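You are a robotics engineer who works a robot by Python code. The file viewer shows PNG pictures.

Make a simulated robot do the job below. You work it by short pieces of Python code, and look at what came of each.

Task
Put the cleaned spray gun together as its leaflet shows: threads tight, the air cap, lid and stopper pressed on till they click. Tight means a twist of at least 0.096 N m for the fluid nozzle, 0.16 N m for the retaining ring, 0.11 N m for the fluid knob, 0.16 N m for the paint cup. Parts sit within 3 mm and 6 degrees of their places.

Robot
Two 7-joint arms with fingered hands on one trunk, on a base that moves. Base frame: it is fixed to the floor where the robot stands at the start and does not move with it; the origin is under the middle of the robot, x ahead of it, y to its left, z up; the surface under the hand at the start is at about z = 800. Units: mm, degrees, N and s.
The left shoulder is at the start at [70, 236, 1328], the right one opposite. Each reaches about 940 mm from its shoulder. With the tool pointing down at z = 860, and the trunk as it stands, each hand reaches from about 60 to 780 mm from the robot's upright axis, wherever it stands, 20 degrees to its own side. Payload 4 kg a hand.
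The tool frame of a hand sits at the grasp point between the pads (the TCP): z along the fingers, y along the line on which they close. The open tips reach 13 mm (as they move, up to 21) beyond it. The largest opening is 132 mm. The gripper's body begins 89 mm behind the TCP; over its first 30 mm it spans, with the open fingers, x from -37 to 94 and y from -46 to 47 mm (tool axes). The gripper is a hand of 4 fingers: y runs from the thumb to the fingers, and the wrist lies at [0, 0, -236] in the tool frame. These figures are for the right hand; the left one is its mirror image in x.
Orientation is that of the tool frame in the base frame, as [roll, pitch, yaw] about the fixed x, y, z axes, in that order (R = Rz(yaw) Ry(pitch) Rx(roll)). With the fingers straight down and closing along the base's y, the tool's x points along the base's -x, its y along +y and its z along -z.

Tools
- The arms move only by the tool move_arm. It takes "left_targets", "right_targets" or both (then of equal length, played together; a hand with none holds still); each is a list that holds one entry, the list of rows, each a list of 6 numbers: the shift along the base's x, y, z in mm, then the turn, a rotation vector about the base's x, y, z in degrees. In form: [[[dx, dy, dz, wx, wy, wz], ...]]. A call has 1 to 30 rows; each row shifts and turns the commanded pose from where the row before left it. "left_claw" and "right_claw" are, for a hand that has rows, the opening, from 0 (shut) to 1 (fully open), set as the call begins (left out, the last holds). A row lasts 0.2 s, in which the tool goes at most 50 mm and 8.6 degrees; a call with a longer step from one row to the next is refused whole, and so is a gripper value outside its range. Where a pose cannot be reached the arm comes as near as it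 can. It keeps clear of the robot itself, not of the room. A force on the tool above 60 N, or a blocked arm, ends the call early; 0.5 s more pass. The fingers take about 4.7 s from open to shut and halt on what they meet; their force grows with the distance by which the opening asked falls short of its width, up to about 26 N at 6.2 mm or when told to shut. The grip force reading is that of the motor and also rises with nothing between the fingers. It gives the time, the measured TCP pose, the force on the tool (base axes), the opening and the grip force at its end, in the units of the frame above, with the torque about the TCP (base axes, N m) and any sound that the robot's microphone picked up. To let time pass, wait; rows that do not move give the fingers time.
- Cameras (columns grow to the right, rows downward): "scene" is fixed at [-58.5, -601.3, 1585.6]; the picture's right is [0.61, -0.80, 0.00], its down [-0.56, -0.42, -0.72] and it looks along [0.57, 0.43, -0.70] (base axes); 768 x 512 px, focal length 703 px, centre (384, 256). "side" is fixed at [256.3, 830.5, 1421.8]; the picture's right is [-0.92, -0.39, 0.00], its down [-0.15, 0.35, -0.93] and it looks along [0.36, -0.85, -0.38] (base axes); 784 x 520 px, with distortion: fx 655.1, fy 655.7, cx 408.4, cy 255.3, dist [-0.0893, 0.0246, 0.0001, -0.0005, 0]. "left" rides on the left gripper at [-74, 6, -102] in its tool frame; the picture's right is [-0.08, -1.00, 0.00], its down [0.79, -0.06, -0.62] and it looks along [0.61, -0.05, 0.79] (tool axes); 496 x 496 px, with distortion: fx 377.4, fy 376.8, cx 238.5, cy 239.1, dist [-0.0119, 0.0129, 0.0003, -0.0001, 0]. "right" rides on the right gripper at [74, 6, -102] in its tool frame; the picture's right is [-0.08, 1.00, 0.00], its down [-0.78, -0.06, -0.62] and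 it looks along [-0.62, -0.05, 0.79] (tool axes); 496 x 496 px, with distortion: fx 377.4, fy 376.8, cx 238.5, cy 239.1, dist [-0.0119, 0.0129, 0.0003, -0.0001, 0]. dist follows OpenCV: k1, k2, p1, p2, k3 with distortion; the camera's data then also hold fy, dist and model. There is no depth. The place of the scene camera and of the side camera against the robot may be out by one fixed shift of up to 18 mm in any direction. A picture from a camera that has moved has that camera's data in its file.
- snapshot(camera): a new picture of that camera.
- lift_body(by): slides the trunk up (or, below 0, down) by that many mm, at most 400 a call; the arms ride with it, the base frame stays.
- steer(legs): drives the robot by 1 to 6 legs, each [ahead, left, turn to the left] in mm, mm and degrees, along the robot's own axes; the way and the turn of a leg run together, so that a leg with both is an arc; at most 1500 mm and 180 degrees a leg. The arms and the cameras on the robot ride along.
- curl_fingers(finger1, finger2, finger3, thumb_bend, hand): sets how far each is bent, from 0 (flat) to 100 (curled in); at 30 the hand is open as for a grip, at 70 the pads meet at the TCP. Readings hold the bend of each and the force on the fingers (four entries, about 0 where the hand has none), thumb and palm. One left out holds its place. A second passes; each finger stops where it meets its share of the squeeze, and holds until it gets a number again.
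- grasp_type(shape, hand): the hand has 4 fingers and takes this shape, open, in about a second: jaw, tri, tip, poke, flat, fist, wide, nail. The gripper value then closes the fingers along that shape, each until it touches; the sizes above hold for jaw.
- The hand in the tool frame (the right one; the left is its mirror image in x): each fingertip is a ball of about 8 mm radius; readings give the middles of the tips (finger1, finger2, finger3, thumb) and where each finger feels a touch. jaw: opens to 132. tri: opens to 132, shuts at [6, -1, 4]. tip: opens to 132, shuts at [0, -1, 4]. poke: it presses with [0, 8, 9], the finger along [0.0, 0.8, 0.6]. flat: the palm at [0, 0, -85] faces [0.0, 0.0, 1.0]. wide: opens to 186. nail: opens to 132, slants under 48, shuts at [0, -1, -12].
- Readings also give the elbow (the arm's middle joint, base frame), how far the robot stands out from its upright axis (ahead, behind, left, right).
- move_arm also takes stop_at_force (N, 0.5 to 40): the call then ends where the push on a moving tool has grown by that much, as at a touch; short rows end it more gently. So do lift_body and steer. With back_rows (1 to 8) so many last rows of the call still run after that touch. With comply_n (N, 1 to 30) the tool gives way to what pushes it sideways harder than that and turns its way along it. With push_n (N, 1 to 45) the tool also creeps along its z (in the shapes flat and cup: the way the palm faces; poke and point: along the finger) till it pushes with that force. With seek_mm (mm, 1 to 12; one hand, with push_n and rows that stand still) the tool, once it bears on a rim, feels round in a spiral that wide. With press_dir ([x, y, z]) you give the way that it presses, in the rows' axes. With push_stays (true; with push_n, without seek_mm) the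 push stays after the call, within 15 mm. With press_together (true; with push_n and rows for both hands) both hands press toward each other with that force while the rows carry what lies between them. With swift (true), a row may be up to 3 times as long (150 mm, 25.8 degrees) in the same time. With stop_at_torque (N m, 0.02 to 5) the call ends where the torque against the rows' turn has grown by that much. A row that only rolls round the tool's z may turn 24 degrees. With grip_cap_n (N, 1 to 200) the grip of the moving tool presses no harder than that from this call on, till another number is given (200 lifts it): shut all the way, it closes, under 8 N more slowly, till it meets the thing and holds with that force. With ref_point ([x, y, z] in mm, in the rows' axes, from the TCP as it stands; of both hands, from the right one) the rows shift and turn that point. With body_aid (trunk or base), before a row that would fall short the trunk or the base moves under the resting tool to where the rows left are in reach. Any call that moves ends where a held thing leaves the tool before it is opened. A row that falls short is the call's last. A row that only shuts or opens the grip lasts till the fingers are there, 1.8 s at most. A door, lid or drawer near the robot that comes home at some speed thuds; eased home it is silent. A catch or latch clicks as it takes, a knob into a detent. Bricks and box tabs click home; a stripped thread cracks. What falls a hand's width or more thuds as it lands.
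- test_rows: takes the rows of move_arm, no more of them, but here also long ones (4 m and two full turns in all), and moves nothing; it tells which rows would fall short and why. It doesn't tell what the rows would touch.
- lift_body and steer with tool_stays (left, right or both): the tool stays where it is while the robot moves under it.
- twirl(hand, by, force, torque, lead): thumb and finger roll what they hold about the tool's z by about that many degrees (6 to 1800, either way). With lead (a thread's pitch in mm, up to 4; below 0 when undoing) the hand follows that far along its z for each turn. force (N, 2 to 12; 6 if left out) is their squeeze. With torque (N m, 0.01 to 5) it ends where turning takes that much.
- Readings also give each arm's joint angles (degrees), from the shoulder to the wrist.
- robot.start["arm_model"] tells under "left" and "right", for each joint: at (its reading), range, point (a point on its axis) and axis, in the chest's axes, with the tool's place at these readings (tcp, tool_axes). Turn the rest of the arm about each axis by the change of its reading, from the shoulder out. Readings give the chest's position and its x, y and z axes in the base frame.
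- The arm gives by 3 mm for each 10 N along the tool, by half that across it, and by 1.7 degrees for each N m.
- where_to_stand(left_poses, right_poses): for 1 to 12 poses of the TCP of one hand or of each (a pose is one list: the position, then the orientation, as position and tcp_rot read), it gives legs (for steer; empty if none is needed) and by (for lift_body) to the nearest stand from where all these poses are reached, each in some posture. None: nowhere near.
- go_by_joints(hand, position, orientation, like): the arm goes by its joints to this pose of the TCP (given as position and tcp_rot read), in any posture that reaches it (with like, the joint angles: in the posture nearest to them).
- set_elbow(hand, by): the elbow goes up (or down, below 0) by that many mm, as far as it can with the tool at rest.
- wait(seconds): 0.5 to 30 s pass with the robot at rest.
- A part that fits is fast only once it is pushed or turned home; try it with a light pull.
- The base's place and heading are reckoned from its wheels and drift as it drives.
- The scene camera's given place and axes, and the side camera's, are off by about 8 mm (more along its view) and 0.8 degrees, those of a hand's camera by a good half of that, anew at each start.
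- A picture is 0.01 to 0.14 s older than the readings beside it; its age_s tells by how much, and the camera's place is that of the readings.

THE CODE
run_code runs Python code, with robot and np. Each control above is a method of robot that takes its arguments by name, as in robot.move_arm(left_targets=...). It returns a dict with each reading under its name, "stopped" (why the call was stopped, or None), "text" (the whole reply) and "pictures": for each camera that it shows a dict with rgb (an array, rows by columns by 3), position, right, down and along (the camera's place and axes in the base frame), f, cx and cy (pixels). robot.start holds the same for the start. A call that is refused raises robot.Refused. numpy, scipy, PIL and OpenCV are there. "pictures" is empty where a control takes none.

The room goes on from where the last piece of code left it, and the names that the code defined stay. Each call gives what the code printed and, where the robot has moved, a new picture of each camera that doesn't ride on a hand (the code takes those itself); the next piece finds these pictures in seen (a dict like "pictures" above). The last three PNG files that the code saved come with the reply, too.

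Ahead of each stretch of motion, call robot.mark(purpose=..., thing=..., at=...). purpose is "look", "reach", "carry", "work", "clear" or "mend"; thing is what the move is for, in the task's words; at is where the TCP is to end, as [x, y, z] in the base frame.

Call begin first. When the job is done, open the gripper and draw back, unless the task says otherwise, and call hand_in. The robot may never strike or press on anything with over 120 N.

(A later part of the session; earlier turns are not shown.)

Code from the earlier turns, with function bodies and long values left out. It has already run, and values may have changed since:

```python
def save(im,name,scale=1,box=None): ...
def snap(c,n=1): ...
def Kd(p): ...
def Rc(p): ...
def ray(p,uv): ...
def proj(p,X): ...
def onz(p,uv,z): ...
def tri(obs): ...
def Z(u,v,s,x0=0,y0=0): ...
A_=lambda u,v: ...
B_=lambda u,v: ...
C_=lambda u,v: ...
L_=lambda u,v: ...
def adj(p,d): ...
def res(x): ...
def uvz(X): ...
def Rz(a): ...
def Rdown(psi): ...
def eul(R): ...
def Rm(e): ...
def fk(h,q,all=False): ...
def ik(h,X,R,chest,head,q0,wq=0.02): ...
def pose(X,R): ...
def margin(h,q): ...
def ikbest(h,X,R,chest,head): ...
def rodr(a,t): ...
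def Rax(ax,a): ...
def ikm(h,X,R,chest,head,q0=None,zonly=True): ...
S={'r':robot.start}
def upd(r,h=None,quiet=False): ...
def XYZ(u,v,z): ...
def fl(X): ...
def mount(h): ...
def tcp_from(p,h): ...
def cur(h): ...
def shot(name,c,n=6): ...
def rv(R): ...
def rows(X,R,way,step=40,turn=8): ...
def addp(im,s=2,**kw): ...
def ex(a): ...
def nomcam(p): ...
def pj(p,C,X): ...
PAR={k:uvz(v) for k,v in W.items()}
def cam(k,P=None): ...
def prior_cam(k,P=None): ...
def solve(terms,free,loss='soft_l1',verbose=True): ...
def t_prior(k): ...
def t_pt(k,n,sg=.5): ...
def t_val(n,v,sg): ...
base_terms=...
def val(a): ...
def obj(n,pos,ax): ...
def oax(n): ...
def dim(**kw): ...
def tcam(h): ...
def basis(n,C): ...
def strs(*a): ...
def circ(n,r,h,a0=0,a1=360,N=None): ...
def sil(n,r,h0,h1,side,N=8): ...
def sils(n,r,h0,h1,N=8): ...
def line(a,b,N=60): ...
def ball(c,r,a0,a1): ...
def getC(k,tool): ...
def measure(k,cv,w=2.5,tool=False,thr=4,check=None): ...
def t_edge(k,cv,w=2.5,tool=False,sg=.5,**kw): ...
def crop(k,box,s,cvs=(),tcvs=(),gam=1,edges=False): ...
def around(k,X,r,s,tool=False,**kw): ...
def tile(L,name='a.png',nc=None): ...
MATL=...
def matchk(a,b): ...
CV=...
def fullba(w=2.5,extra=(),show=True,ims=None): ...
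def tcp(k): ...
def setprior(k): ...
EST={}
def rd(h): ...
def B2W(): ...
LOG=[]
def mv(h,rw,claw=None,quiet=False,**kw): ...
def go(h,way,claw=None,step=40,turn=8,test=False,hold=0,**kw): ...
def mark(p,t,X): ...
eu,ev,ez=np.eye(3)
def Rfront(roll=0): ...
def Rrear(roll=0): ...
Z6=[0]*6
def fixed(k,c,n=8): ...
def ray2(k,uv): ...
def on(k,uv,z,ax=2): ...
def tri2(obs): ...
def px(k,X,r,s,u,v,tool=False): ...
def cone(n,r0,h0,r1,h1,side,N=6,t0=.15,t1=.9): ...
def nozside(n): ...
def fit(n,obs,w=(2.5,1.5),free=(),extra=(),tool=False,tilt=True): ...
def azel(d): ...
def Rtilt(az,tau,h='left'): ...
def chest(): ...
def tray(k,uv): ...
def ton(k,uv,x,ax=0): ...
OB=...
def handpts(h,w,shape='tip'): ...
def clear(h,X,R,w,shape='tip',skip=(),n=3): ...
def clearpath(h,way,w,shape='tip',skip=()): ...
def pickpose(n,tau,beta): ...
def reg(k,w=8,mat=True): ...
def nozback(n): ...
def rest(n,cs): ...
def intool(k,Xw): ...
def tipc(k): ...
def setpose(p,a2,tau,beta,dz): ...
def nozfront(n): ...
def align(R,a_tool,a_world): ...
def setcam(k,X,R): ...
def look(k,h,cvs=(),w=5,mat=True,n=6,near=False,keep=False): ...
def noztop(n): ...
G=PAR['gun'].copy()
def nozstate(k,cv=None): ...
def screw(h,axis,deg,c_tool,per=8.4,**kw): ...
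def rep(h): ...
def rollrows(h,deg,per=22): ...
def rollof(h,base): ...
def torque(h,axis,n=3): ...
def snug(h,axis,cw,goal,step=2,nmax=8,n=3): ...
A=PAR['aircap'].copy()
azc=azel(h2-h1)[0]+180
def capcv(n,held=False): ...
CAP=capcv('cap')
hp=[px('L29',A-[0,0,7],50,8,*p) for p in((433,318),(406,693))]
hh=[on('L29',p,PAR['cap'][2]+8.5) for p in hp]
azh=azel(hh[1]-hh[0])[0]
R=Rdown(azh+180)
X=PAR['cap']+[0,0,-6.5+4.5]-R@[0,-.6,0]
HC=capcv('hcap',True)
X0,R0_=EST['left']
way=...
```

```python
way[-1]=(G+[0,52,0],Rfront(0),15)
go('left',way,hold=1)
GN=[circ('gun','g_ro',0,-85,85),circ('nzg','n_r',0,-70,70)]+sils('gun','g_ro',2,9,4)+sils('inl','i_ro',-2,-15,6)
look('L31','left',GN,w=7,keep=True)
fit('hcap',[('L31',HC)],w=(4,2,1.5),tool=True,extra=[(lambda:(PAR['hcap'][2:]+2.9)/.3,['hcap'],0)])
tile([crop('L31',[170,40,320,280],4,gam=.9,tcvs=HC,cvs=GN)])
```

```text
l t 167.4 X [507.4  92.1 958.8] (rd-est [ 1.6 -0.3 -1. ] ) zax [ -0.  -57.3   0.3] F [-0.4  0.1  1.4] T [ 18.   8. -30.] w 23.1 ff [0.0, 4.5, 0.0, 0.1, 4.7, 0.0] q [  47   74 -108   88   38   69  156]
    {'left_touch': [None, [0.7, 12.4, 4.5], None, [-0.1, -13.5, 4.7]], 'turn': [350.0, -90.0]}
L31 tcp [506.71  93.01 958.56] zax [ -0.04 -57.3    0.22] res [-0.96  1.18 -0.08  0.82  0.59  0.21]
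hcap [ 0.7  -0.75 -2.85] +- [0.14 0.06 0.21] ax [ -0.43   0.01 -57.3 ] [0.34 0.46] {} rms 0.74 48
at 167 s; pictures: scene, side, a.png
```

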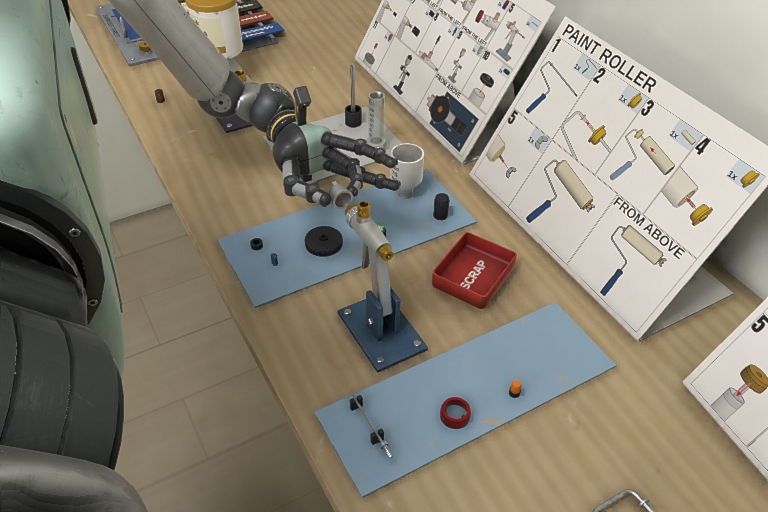

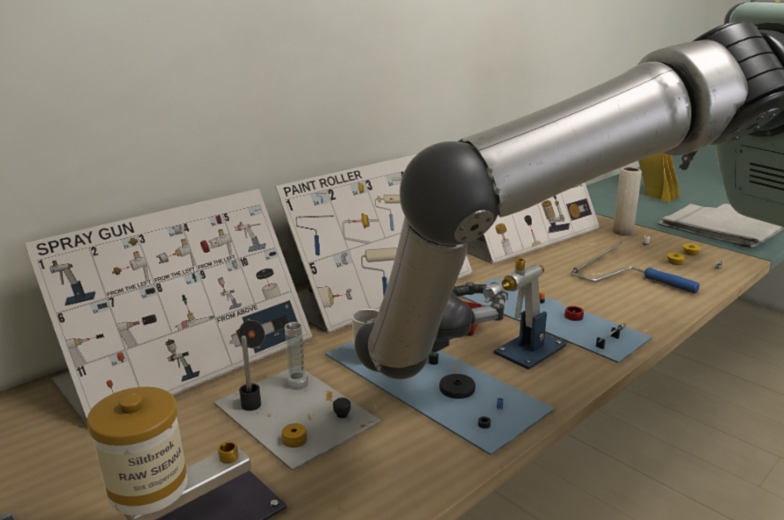

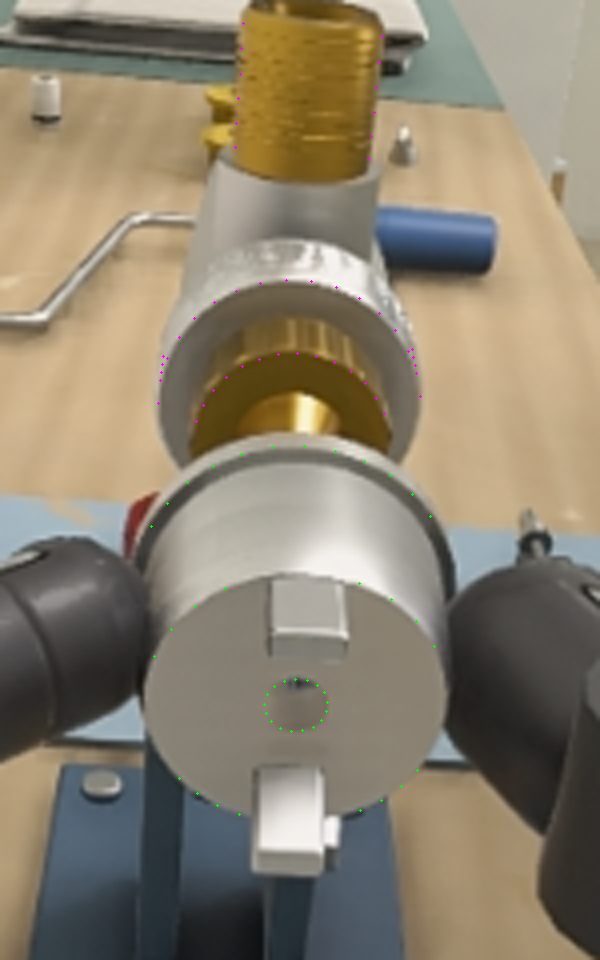

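```python
G=PAR['gun'].copy();PAR['nzg']=G+[0,10.2,0]
hh=[ton('L31',Z(*p,4,170,40),-2.9-8.5,2) for p in((309,647),(287,866))];hang=azel(hh[1]-hh[0])[0];print(hh,hang)
cb=PAR['hcap']-21*oax('hcap')-[.2,0,0]
R=Rfront(-hang);X=G+[0,12.5,0]-R@cb
go('left',[(X+[0,8,0],R,8),(X,R,4)],hold=1)
GN2=[circ('gun','g_ro',0,-55,55)]+sils('inl','i_ro',-2,-15,6)
look('L32','left',GN2,near=True)
Xc,Rc2=tcp('L32');print('cap foot - face',Xc+Rc2@cb-G)
tile([crop('L32',[170,40,320,280],4,gam=.9,tcvs=HC,cvs=GN2)])
```

```text
[array([-10.44,  -0.63, -11.4 ]), array([ 11.03,  -0.75, -11.4 ])] -0.33003177101435566
l t 168.4 X [506.9  69.9 960.8] (rd-est [ 0.3 -1.1  0.4] ) zax [ -0.  -57.3   0.2] F [-0.8 -0.5  0.2] T [  4.  -9. -10.] w 23.1 ff [0.0, 4.6, 0.1, 0.0, 4.8, 0.0] q [  50   74 -111   91   34   66  151]
    {'left_touch': [None, [-0.3, 13.2, 5.2], None, [-0.2, -12.8, 3.7]], 'turn': [340.0, -30.0]}
L32 tcp [506.93  71.83 960.02] zax [ -0.   -57.3    0.02] res [ 0.01  2.51 -0.68  1.39  0.17  0.01]
cap foot - face [ 0.29 13.35 -0.36]
at 168 s; pictures: scene, side, a.png
```

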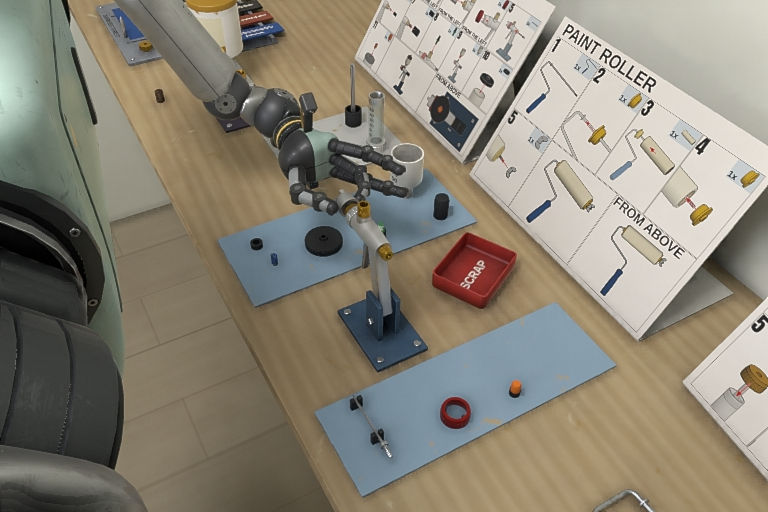

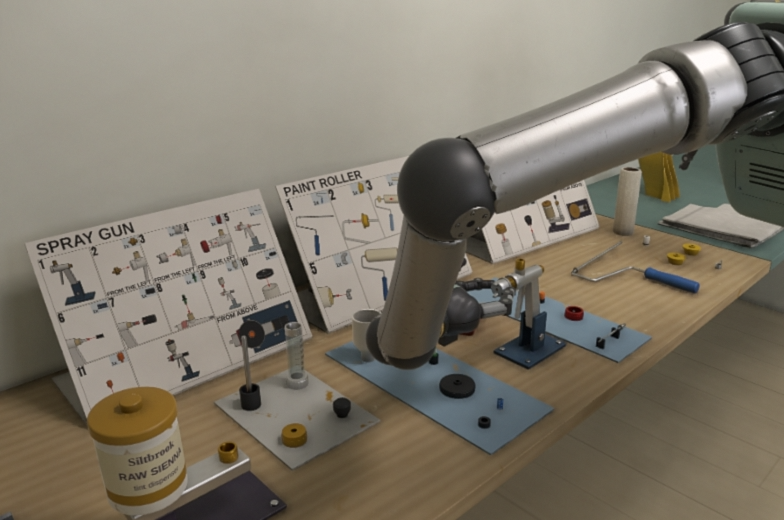

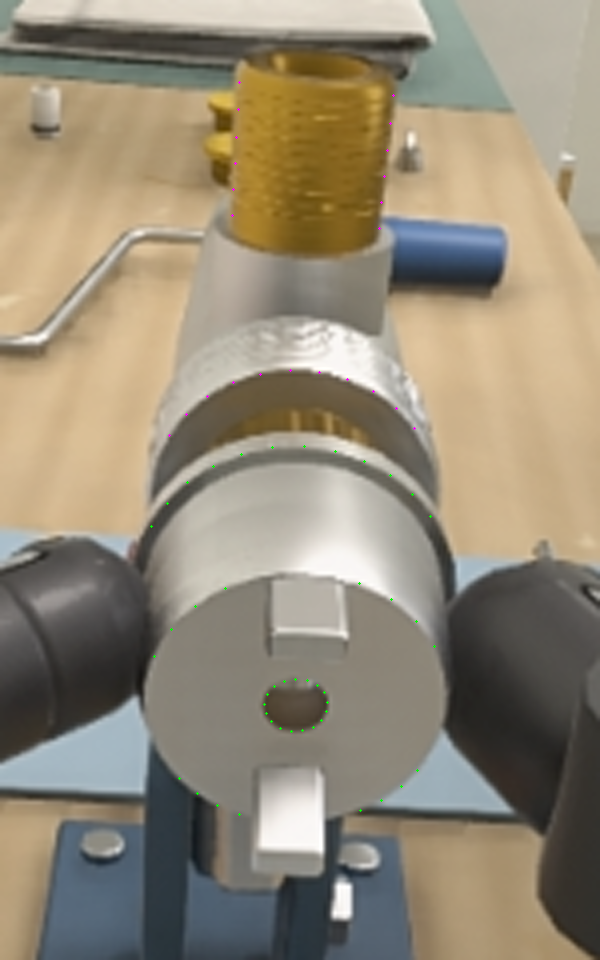

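```python
mark('work','air cap',G+[0,18,0])
mv('left',[[-.3,-1,.15,0,0,0]]+[[0,-1,0,0,0,0]]*13+[Z6]*3,stop_at_force=3)
def capstate(k):
    look(k,'left',sils('inl','i_ro',-2,-15,6)+[circ('inl','i_ri',0)]+[circ('gun','g_ro','g_ht',-50,50)],near=True)
    fit('hcap',[(k,HC)],w=(4,2,1.5),tool=True)
    Xc,Rc2=tcp(k);print('cap foot - face',Xc+Rc2@(PAR['hcap']-21*oax('hcap'))-G)
    tile([crop(k,[170,40,320,280],4,gam=.9,tcvs=HC,cvs=CV[k]+[circ('gun','g_ro',0,-55,55)])])
dim(g_ht=11)
solve([t_edge(k,circ('gun','g_ro','g_ht',-50,50),3) for k in('L31','L32','L19')],['g_ht']);print(PAR['g_ht'])
capstate('L33')
```

```text
l t 172.4 X [506.1  57.8 959.3] (rd-est [-0.5 -0.  -0.9] ) zax [  0.  -57.3   0.2] Fm [0.5 1.1 0.4] T [ 5. 13.  0.] w 23.2 ff [0.1, 5.4, 0.1, 0.0, 4.6, 0.0] q [  53   73 -115   93   34   64  151]
    {'left_touch': [None, [1.1, 13.1, 5.3], None, [-0.2, -13.0, 3.6]], 'turn': [340.0, -30.0]}
it 11 rms 0.73 28
[13.46]
L33 tcp [505.85  57.66 959.81] zax [  0.02 -57.3    0.06] res [-0.66 -0.29  0.98  0.56 -0.69  0.57]
hcap [ 0.48 -0.47 -3.22] +- [0.19 0.05 0.29] ax [ -0.87   0.16 -57.29] [0.34 0.43] {} rms 0.53 50
cap foot - face [-0.57 -0.45 -0.69]
at 172 s; pictures: scene, side, a.png
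```

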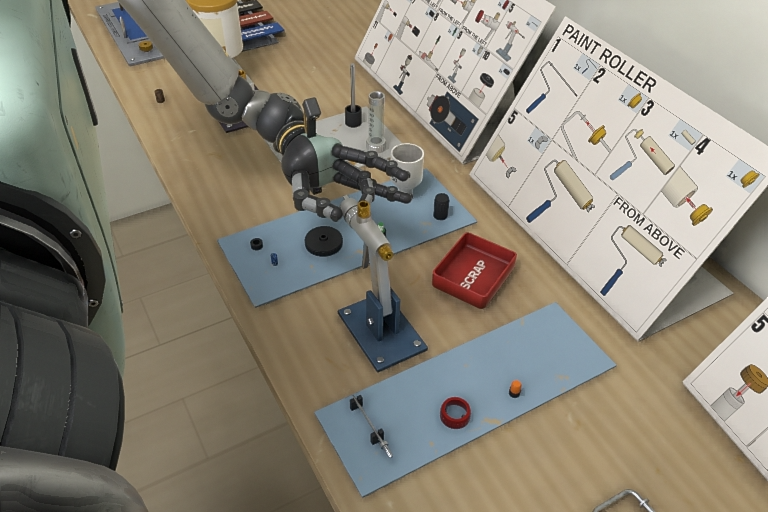

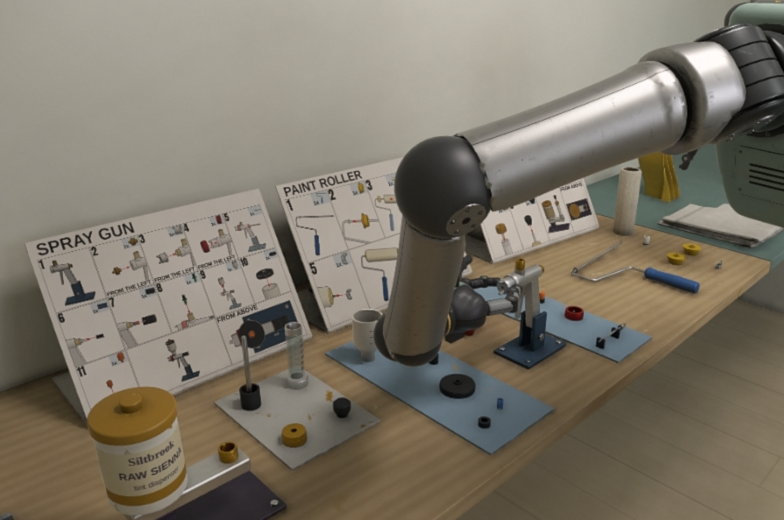

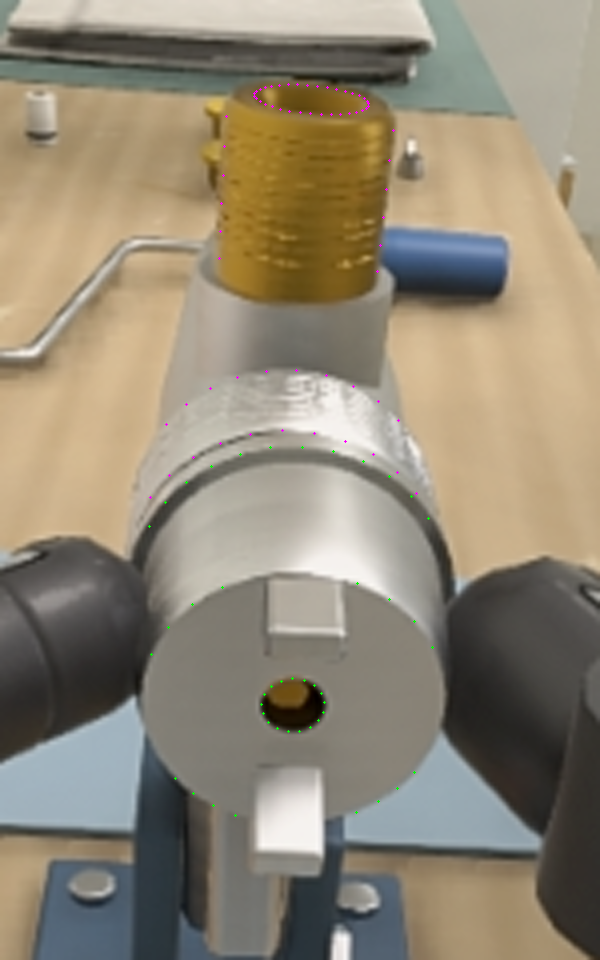

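```python
def sounds(r): return {k:v for k,v in r.items() if k not in robot.start and not any(s in k for s in('mean force','touch','joints allow','stopped in'))}
r=mv('left',[[.35,0,.2,0,0,0]]+[Z6]*2,claw=0,grip_cap_n=11)
for i in range(4):
    r=mv('left',[[0,-.5,0,0,0,0]]*4+[Z6]*2)
    if sounds(r) or r['stopped'] or uvz(r['left_mean force'])[1]>11: break
capstate('L34')
```

```text
l t 173.2 X [506.   57.7 959.4] (rd-est [-0.2  0.1 -0.6] ) zax [ -0.  -57.3   0.1] Fm [1.1 1.5 0.6] T [ 9.  4. 30.] w 22.4 ff [0.1, 10.2, 0.0, 0.0, 9.8, 0.1] q [  53   73 -115   93   34   64  151]
    {'left_touch': [None, [0.9, 12.4, 5.0], None, [0.6, -14.4, 3.6]], 'turn': [340.0, -30.0]}
l t 174.5 X [505.9  57.1 959.4] (rd-est [-0.3  1.4 -0.6] ) zax [ -0.  -57.3   0.1] Fm [0.5 3.7 1.1] T [-25. -44.  20.] w 22.4 ff [0.0, 10.7, 0.0, 0.1, 10.6, 0.1] q [  53   73 -115   93   34   64  151]
    {'left_touch': [None, [1.6, 12.9, 4.8], None, [0.0, -14.0, 3.5]], 'turn': [340.0, -30.0]}
l t 175.8 X [506.6  56.  959.1] (rd-est [ 0.4  2.3 -0.9] ) zax [ -0.  -57.3   0.1] Fm [-0.1  6.5  1.3] T [  8. -18.  20.] w 22.8 ff [0.0, 11.4, 0.0, 0.0, 11.4, 0.0] q [  53   73 -115   93   34   64  151]
    {'left_touch': [None, [1.3, 12.8, 4.7], None, [-1.4, -13.7, 2.5]], 'turn': [340.0, -30.0]}
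l t 177.1 X [505.8  53.  959.4] (rd-est [-0.4  1.3 -0.6] ) zax [  0.2 -57.3   0.1] Fm [ 0.3  7.5 -0.2] T [  2. -54.  20.] w 23.1 ff [0.0, 12.0, 0.0, 0.0, 11.4, 0.0] q [  53   73 -115   93   34   63  150]
    {'left_touch': [None, [1.3, 12.7, 4.7], None, [-1.1, -13.6, 3.1]], 'turn': [340.0, -30.0]}
l t 178.4 X [506.6  53.3 959.3] (rd-est [ 0.4  3.7 -0.7] ) zax [  0.1 -57.3   0.1] Fm [-0.2  8.5  1.2] T [-8. 18. 20.] w 23.2 ff [0.0, 12.2, 0.0, 0.1, 12.7, 0.0] q [  53   73 -115   93   34   63  150]
    {'left_touch': [None, [1.7, 13.2, 5.1], None, [-0.5, -13.4, 4.7]], 'turn': [340.0, -30.0]}
L34 tcp [506.3   53.19 958.85] zax [  0.11 -57.3    0.  ] res [-0.52 -0.41 -0.38  1.04 -0.19  0.2 ]
hcap [ 7.07 -1.42  6.29] +- [0.42 0.1  0.69] ax [  2.63  -0.79 -57.23] [0.64 0.75] {} rms 1.2 31
cap foot - face [ -0.64 -14.4   -6.97]
at 178 s; pictures: scene, side, a.png
```

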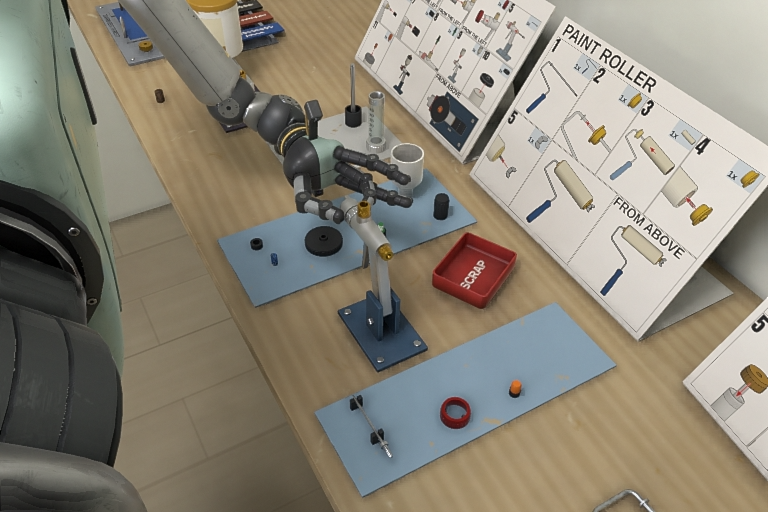

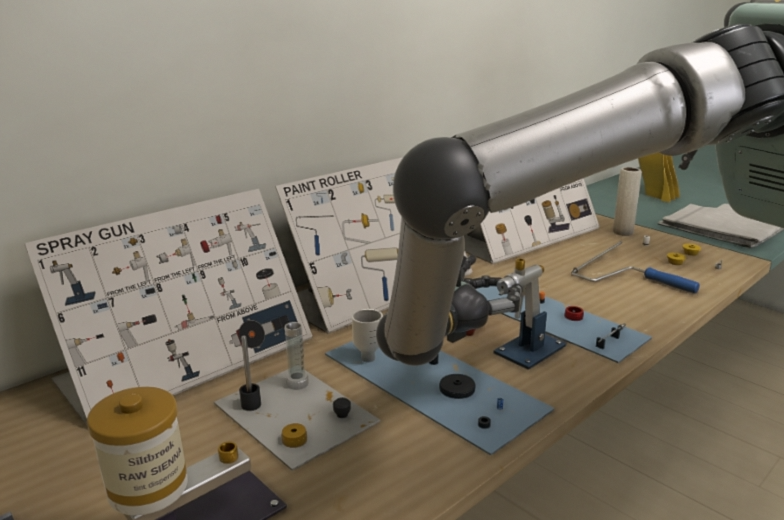

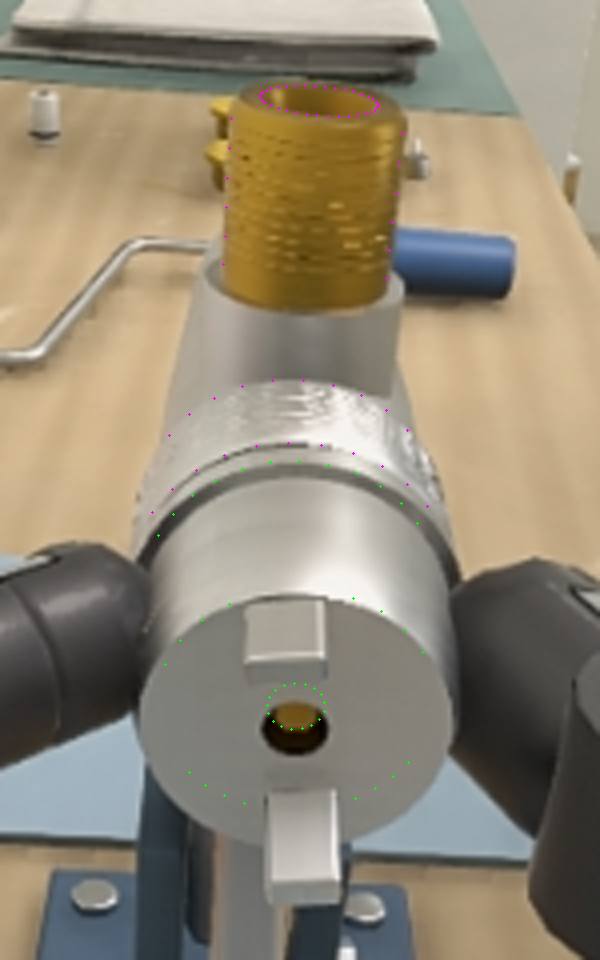

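```python
for l in LOG[-7:]: print([x for x in l[4].split('\n') if not x.startswith(('left_','right_','chest','robot','stands','trunk','left joints'))])
hh=[on('L34',Z(*p,4,170,40),G[1]+21.5+8.5,1) for p in((286,668),(305,893))];d=hh[1]-hh[0];print(hh,np.degrees(np.arctan2(d[0],-d[2])))
r=mv('left',[[0,1.2,0,0,0,0]]*3+[Z6]*3,claw=0,grip_cap_n=5)
shot('t15','left')
r=mv('left',[[0,.6,0,0,0,0]]*3+[Z6]*3)
shot('t16','left')
tile([crop(k,[180,120,310,280],4,gam=.9) for k in('t15','t16')])
```

```text
['t: 168.4']
['t: 172.4']
['t: 173.2']
['t: 174.5']
['t: 175.8']
['t: 177.1']
['t: 178.4']
[array([507.49,  70.33, 971.05]), array([504.4 ,  70.33, 950.02])] -8.374378572499358
l t 179.9 X [505.2  53.7 959.7] (rd-est [-1.1 -3.1  0.8] ) zax [  0.1 -57.3   0.1] Fm [-0.3  4.3 -0.4] T [ 6. 36. 60.] w 22.6 ff [0.0, 6.0, 0.0, 0.0, 6.1, 0.0] q [  53   73 -115   93   34   63  150]
    {'left_touch': [None, [1.0, 13.2, 6.1], None, [-1.2, -13.1, 2.6]], 'turn': [340.0, -30.0]}
l t 181.2 X [505.4  54.3 959.6] (rd-est [0. 0. 0.] ) zax [  0.  -57.3   0.1] Fm [-0.4  2.5  0. ] T [ 8. 80.  0.] w 22.6 ff [0.0, 5.4, 0.0, 0.0, 5.9, 0.1] q [  53   73 -114   93   34   63  151]
    {'left_touch': [None, [1.2, 13.1, 4.7], None, [-0.9, -12.4, 3.3]], 'turn': [340.0, -30.0]}
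at 181 s; pictures: scene, side, a.png
```

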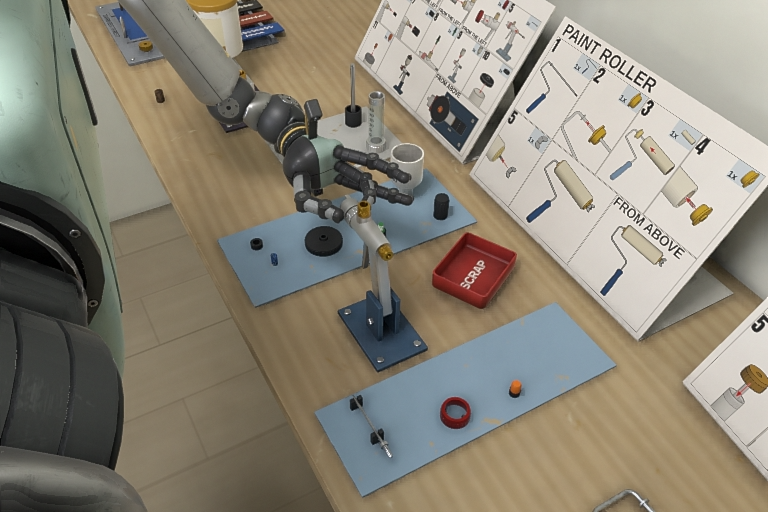

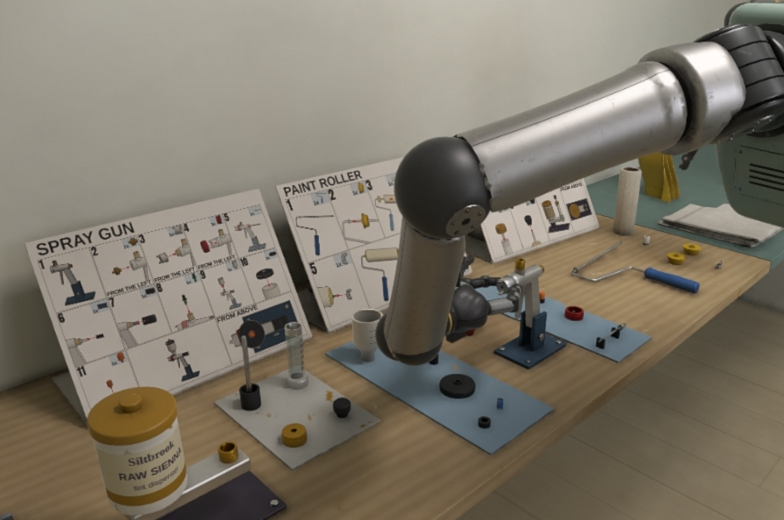

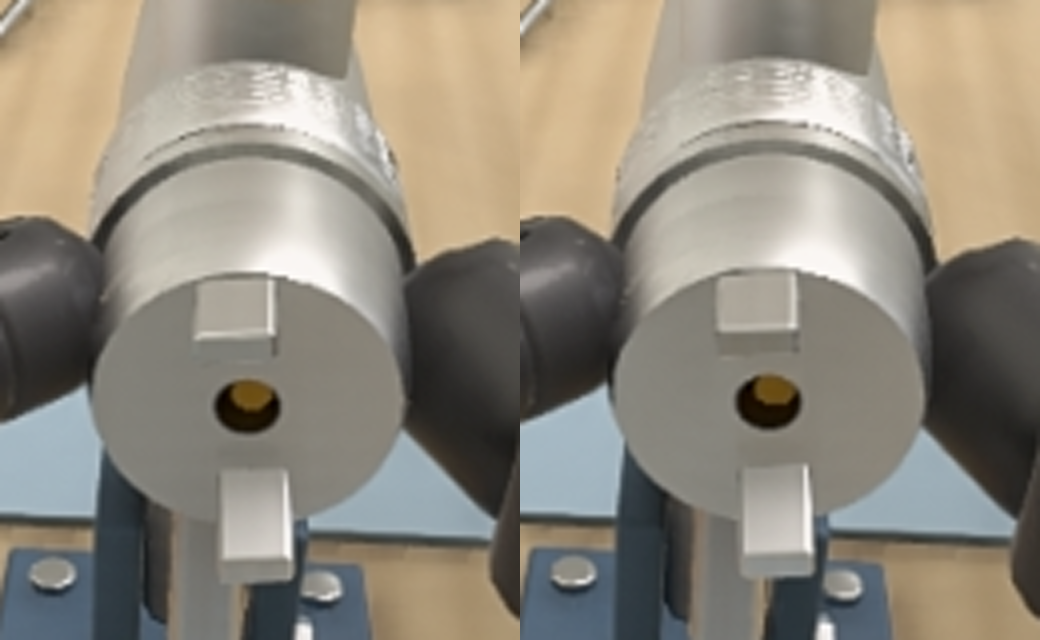

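```python
X,R=EST['left']
r=mv('left',[[0,1.2,0,0,0,0]]*2+[np.r_[0,0,0,-ev*2.8]]*3+[Z6]*3,ref_point=R@[0,-.5,5])
PAR['hcap']=np.array([0,-.7,-6.]);PAR['hcap_t']=np.zeros(2)
capstate('L35')
```

```text
l t 182.9 X [506.   56.3 960.6] (rd-est [0. 0. 0.] ) zax [ -0.  -57.3  -0. ] Fm [ 0.2  0.  -0.9] T [ 36.  -6. -10.] w 22.2 ff [0.0, 4.5, 0.0, 0.0, 4.5, 0.0] q [  54   73 -116   93   34   64  142]
    {'left_touch': [None, [1.4, 12.9, 4.8], None, [-0.9, -13.0, 4.6]], 'turn': [330.0, -40.0]}
L35 tcp [505.93  56.54 960.27] zax [  0.04 -57.3   -0.14] res [-0.16  0.2  -0.37  0.49 -0.12 -0.07]
hcap [ 0.6   0.27 -5.57] +- [0.19 0.05 0.29] ax [  0.88   3.2  -57.2 ] [0.35 0.43] {} rms 0.53 48
cap foot - face [-0.8   0.82  0.1 ]
at 183 s; pictures: scene, side, a.png
```

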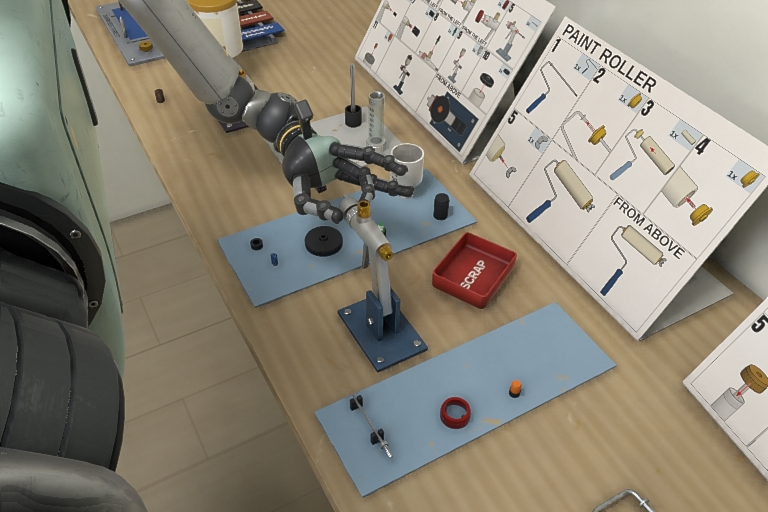

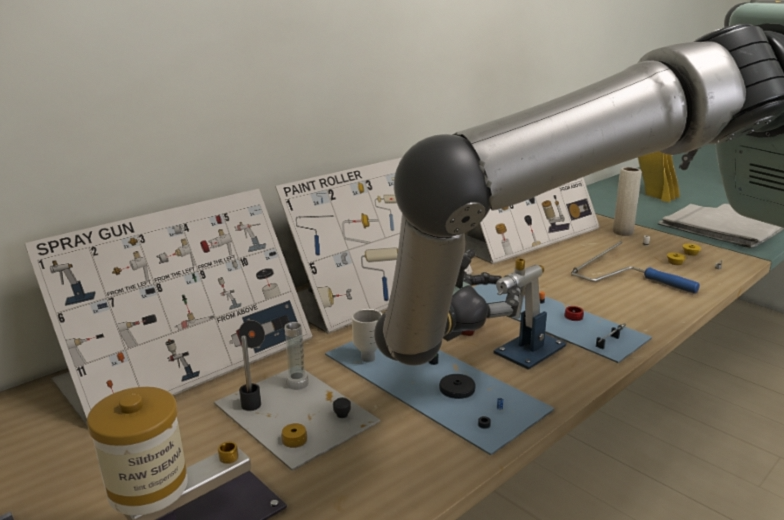

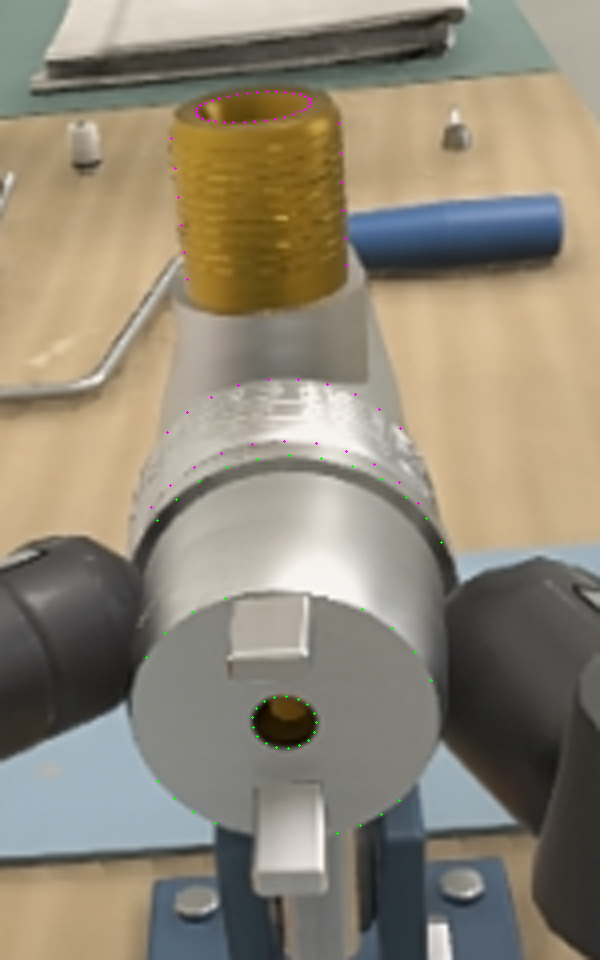

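```python
hh=[on('L35',Z(*p,4,170,40),G[1]+21.5+8.5,1) for p in((268,667),(290,884))];d=hh[1]-hh[0];print(np.degrees(np.arctan2(d[0],-d[2])))
mv('left',[[-.4,-.8,0,0,0,0],Z6],claw=0.235,quiet=True)
R=Rfront(0);X=G+[0,39.5,0]-R@[0,-3,0]
mark('work','air cap',X-[0,5,0])
go('left',[(G+[0.5,34,0],R,10),(X,R,6)],quiet=True)
mv('left',[Z6],claw=0.03,grip_cap_n=10);print(S['r']['left_fingertips'])
PAR['hcap']=np.array([0,-3,17.5]);PAR['hcap_t']=np.zeros(2)
look('L36','left',CV['L35'],near=True)
tile([crop('L36',[170,30,330,240],4,gam=.9,cvs=CV['L36'],tcvs=tipc('L36'))])
```

```text
-0.2245899034318122
l t 187.3 X [509.5  79.1 960.1] (rd-est [ 0.6 -0.7  0.4] ) zax [ -0.  -57.3   0.1] Fm [0.1 0.  0.3] T [31.  3. 10.] w 4.3 ff [0.0, 0.1, 0.0, 0.0, 0.0, 0.1] q [  50   74 -111   90   36   67  153]
    {'turn': [350.0, -90.0]}
[[-23.0, 101.2, -10.2], [0.3, 7.8, 3.8], [23.6, 101.1, -10.5], [-0.4, -11.3, 3.6]]
L36 tcp [509.23  79.57 959.51] zax [  0.06 -57.3   -0.04] res [-0.22  0.47 -0.67  0.71  0.36 -0.21]
at 187 s; pictures: scene, side, a.png
```

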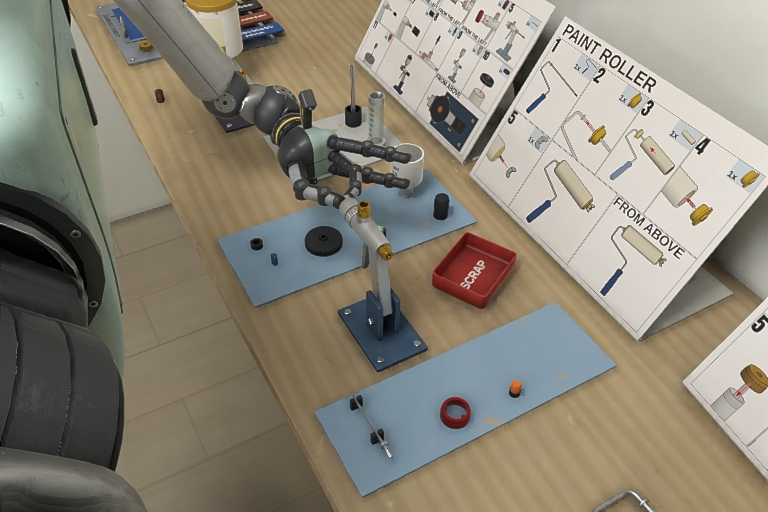

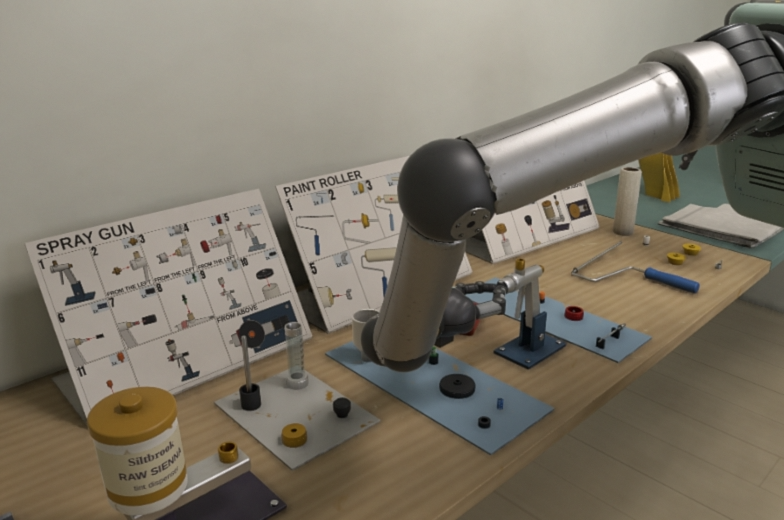

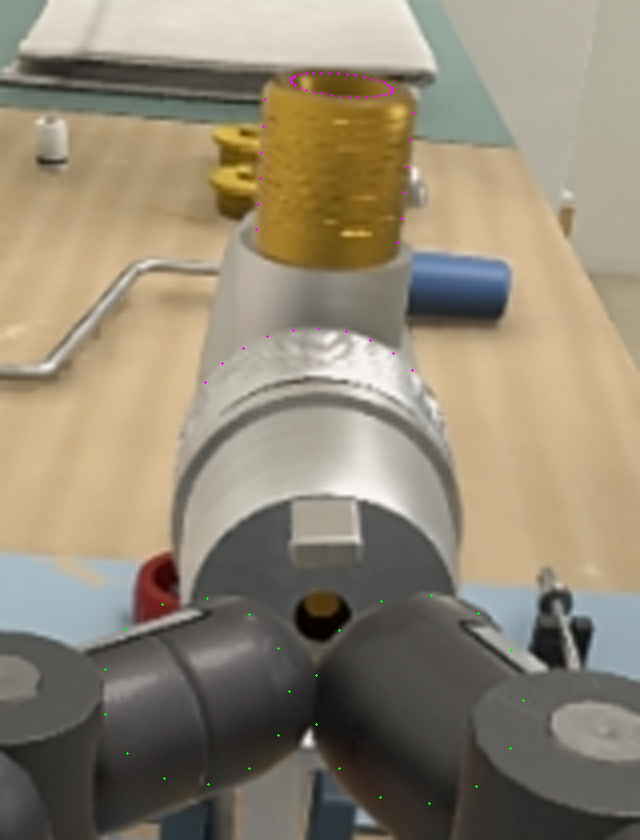

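```python
def horn(n,ang,pts):
    def f(C):
        a=oax(n);up=ez-a*a[2];up/=np.linalg.norm(up);s=np.cross(a,up);t=np.radians(val(ang));e1=np.cos(t)*up+np.sin(t)*s;e2=np.cross(a,e1)
        P=np.linspace(pts[0],pts[1],6);return PAR[n]+np.outer(P[:,0],e1)+np.outer(P[:,1]*val('a_w'),e2)+np.outer(P[:,2],a)
    return f,[n,n+'_t',ang,'a_w']
obj('capg',G+[0,21.8,-.5],[0,1,0]);dim(a_ang=3,a_w=2.85)
HORN=[horn('capg','a_ang',[(12,s,1),(12,s,8)]) for s in(1,-1)]
HORN2=[horn('capg','a_ang',[(-9.3,s,1),(-9.3,s,8)]) for s in(1,-1)]
CG=[circ('capg','a_rh',0,-120,120),circ('capg','a_r',0,20,75),circ('capg','a_r',0,-75,-20),circ('capg','a_rf','a_hf',-70,70)]
fit('capg',[('L36',CG+HORN)],w=(3,2,1.5),free=['a_ang','a_w'],extra=[(lambda:(PAR['capg'][1:2]-G[1]-21.9)/.4,['capg'],0)])
tile([crop('L36',[205,110,295,200],10,gam=.9,cvs=CG+HORN)])
```

```text
capg [505.75  61.95 959.45] +- [0.05 0.35 0.18] ax [-0.22 57.3   0.5 ] [0.41 0.38] {'a_ang': 4.99, 'a_w': 2.92} rms 0.73 66
at 187 s; pictures: a.png
```

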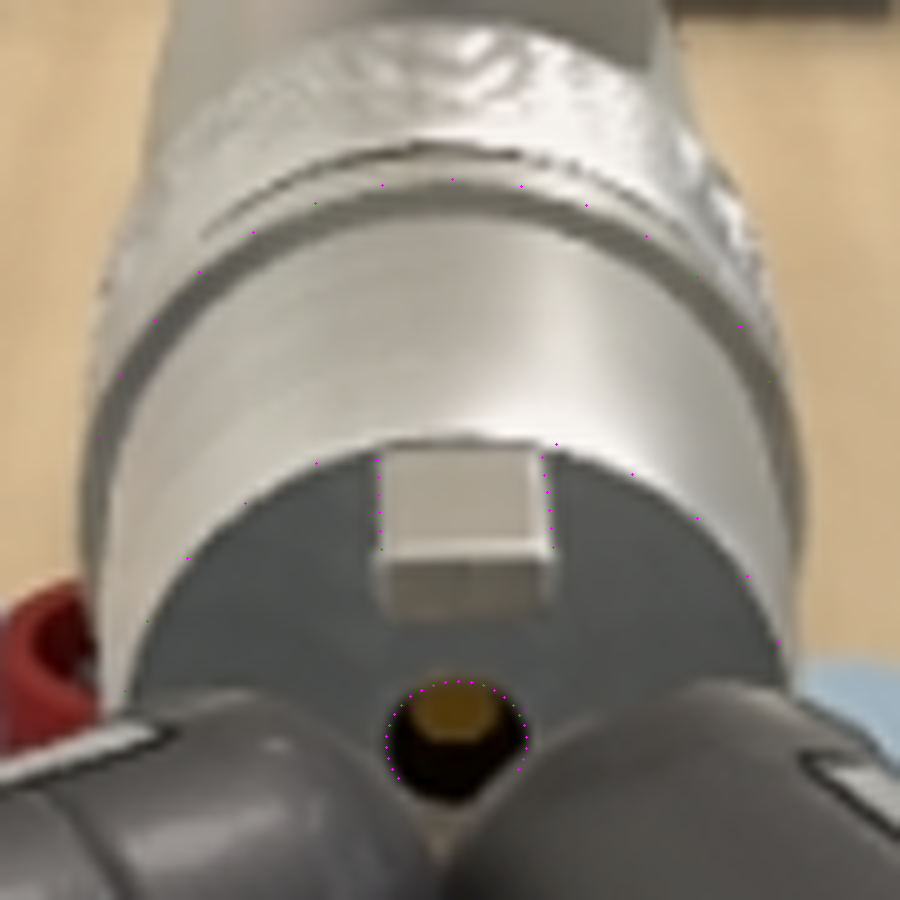

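```python
mv('left',[[-.4,-1,0,0,0,0]]*2+[[0,-.6,0,0,0,0]]*8+[Z6]*3,stop_at_force=2)
mv('left',[Z6]*3)
def capang(k):
    look(k,'left',CV['L35'],near=True)
    cv=CG[1:3]+CG[3:]+HORN
    cv=[circ('capg','a_r',0,18,48,5),circ('capg','a_r',0,-48,-18,5),circ('capg','a_rf','a_hf',-80,80)]+HORN
    fit('capg',[(k,cv)],w=(3,2,1.5),free=['a_ang'],tilt=False,extra=[(lambda:(PAR['capg'][2:]-G[2]+.2)/.3,['capg'],0)])
    tile([crop(k,[195,110,305,215],7,gam=.9,cvs=cv)])
capang('L37')
```

```text
l t 189.0 X [508.   75.4 960.1] (rd-est [0. 0. 0.] ) zax [  0.  -57.3   0.1] F [-0.7  0.7  0.2] T [0. 0. 0.] w 5.1 ff [0.0, 0.0, 0.1, 0.0, 0.8, 0.0] q [  50   74 -111   90   35   67  153]
  STOP stopped in row 6 (left hand): the force on the tool changed by as much as was asked; the commanded pose now lies on the row's line, as far along as the tool got {'left_touch': [None, None, None, [0.0, -12.9, 15.1]], 'turn': [340.0, -90.0]}
l t 189.7 X [507.5  75.9 959.6] (rd-est [-0.5  0.5 -0.4] ) zax [  0.1 -57.3   0.1] Fm [0.1 1.6 0.3] T [ -7.  41. -10.] w 3.4 ff [0.0, 0.0, 0.0, 0.0, 2.0, 0.0] q [  50   74 -111   90   35   67  153]
    {'left_touch': [None, None, None, [0.2, -12.9, 14.4]], 'turn': [340.0, -90.0]}
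L37 tcp [508.04  76.74 959.31] zax [  0.04 -57.3   -0.04] res [ 0.76  0.96 -0.13  1.02 -0.09  0.01]
capg [505.56  62.04 959.6 ] +- [0.09 0.6  0.25] ax [-0.22 57.3   0.5 ] None {'a_ang': 4.99} rms 0.83 43
at 190 s; pictures: scene, side, a.png
```

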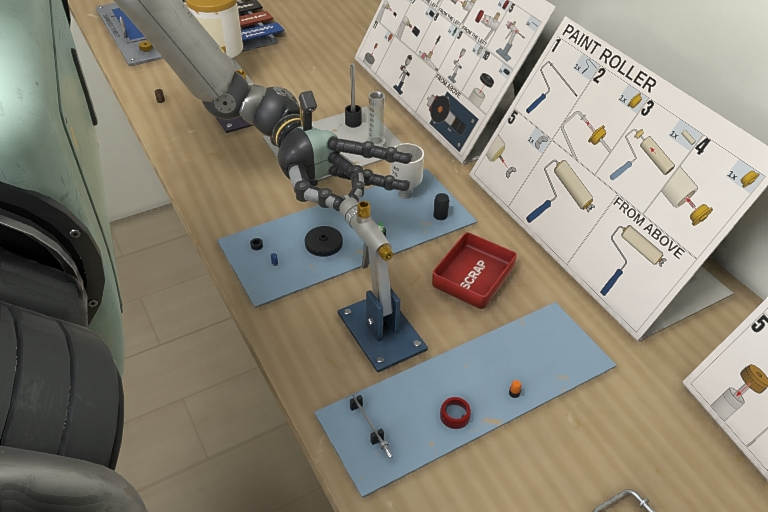

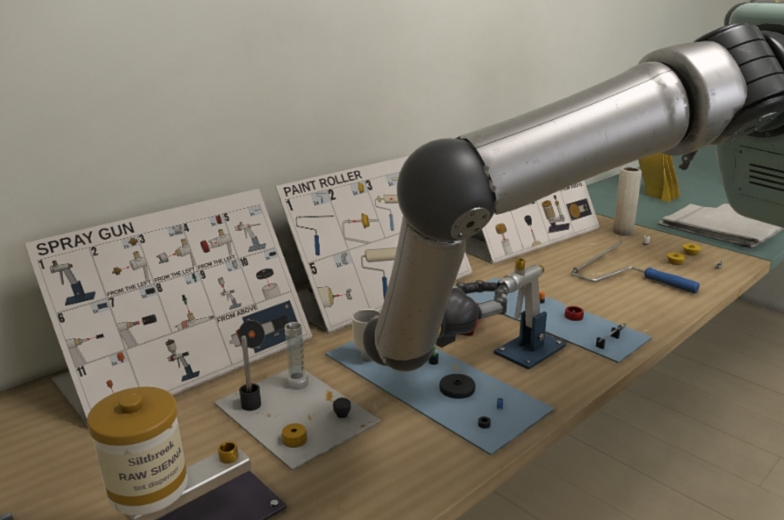

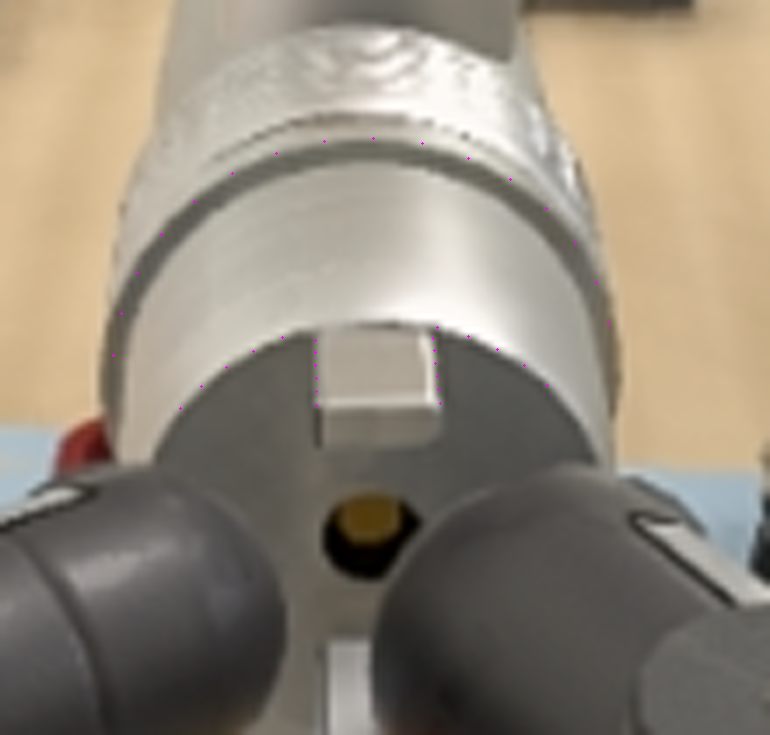

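```python
mv('left',[Z6]*3,claw=0,grip_cap_n=4);print(S['r']['left_fingertips'])
X,R=EST['left']
r=mv('left',[np.r_[0,-.2,0,-ev*1.8]]*3+[Z6]*3,ref_point=G+[0,22,0]-X)
capang('L38')
```

```text
l t 190.8 X [507.8  76.7 958.5] (rd-est [-0.2 -0.1 -0.8] ) zax [ -0.1 -57.3   0.1] Fm [-0.7  2.3 -0.3] T [  5.  13. -50.] w 0.2 ff [0.0, 0.0, 0.0, 0.0, 0.0, 0.0] q [  50   74 -111   90   35   67  153]
    {'turn': [340.0, -90.0]}
[[-23.3, 94.9, -6.2], [-0.6, 7.4, 4.6], [23.1, 96.9, -7.2], [-0.5, -7.0, 3.8]]
l t 192.5 X [508.2  75.7 959.9] (rd-est [0. 0. 0.] ) zax [ -0.2 -57.3   0.2] Fm [-0.5  1.9  0. ] T [-9. -4.  0.] w 0.2 ff [0.1, 0.1, 0.0, 0.1, 0.0, 0.0] q [  50   74 -112   90   36   67  148]
    {'turn': [340.0, -90.0]}
L38 tcp [508.67  76.22 959.93] zax [ -0.11 -57.3    0.01] res [0.58 0.48 0.51 1.55 0.35 0.53]
capg [506.34  61.57 959.72] +- [0.08 0.61 0.26] ax [-0.22 57.3   0.5 ] None {'a_ang': -0.29} rms 0.74 40
at 193 s; pictures: scene, side, a.png
```

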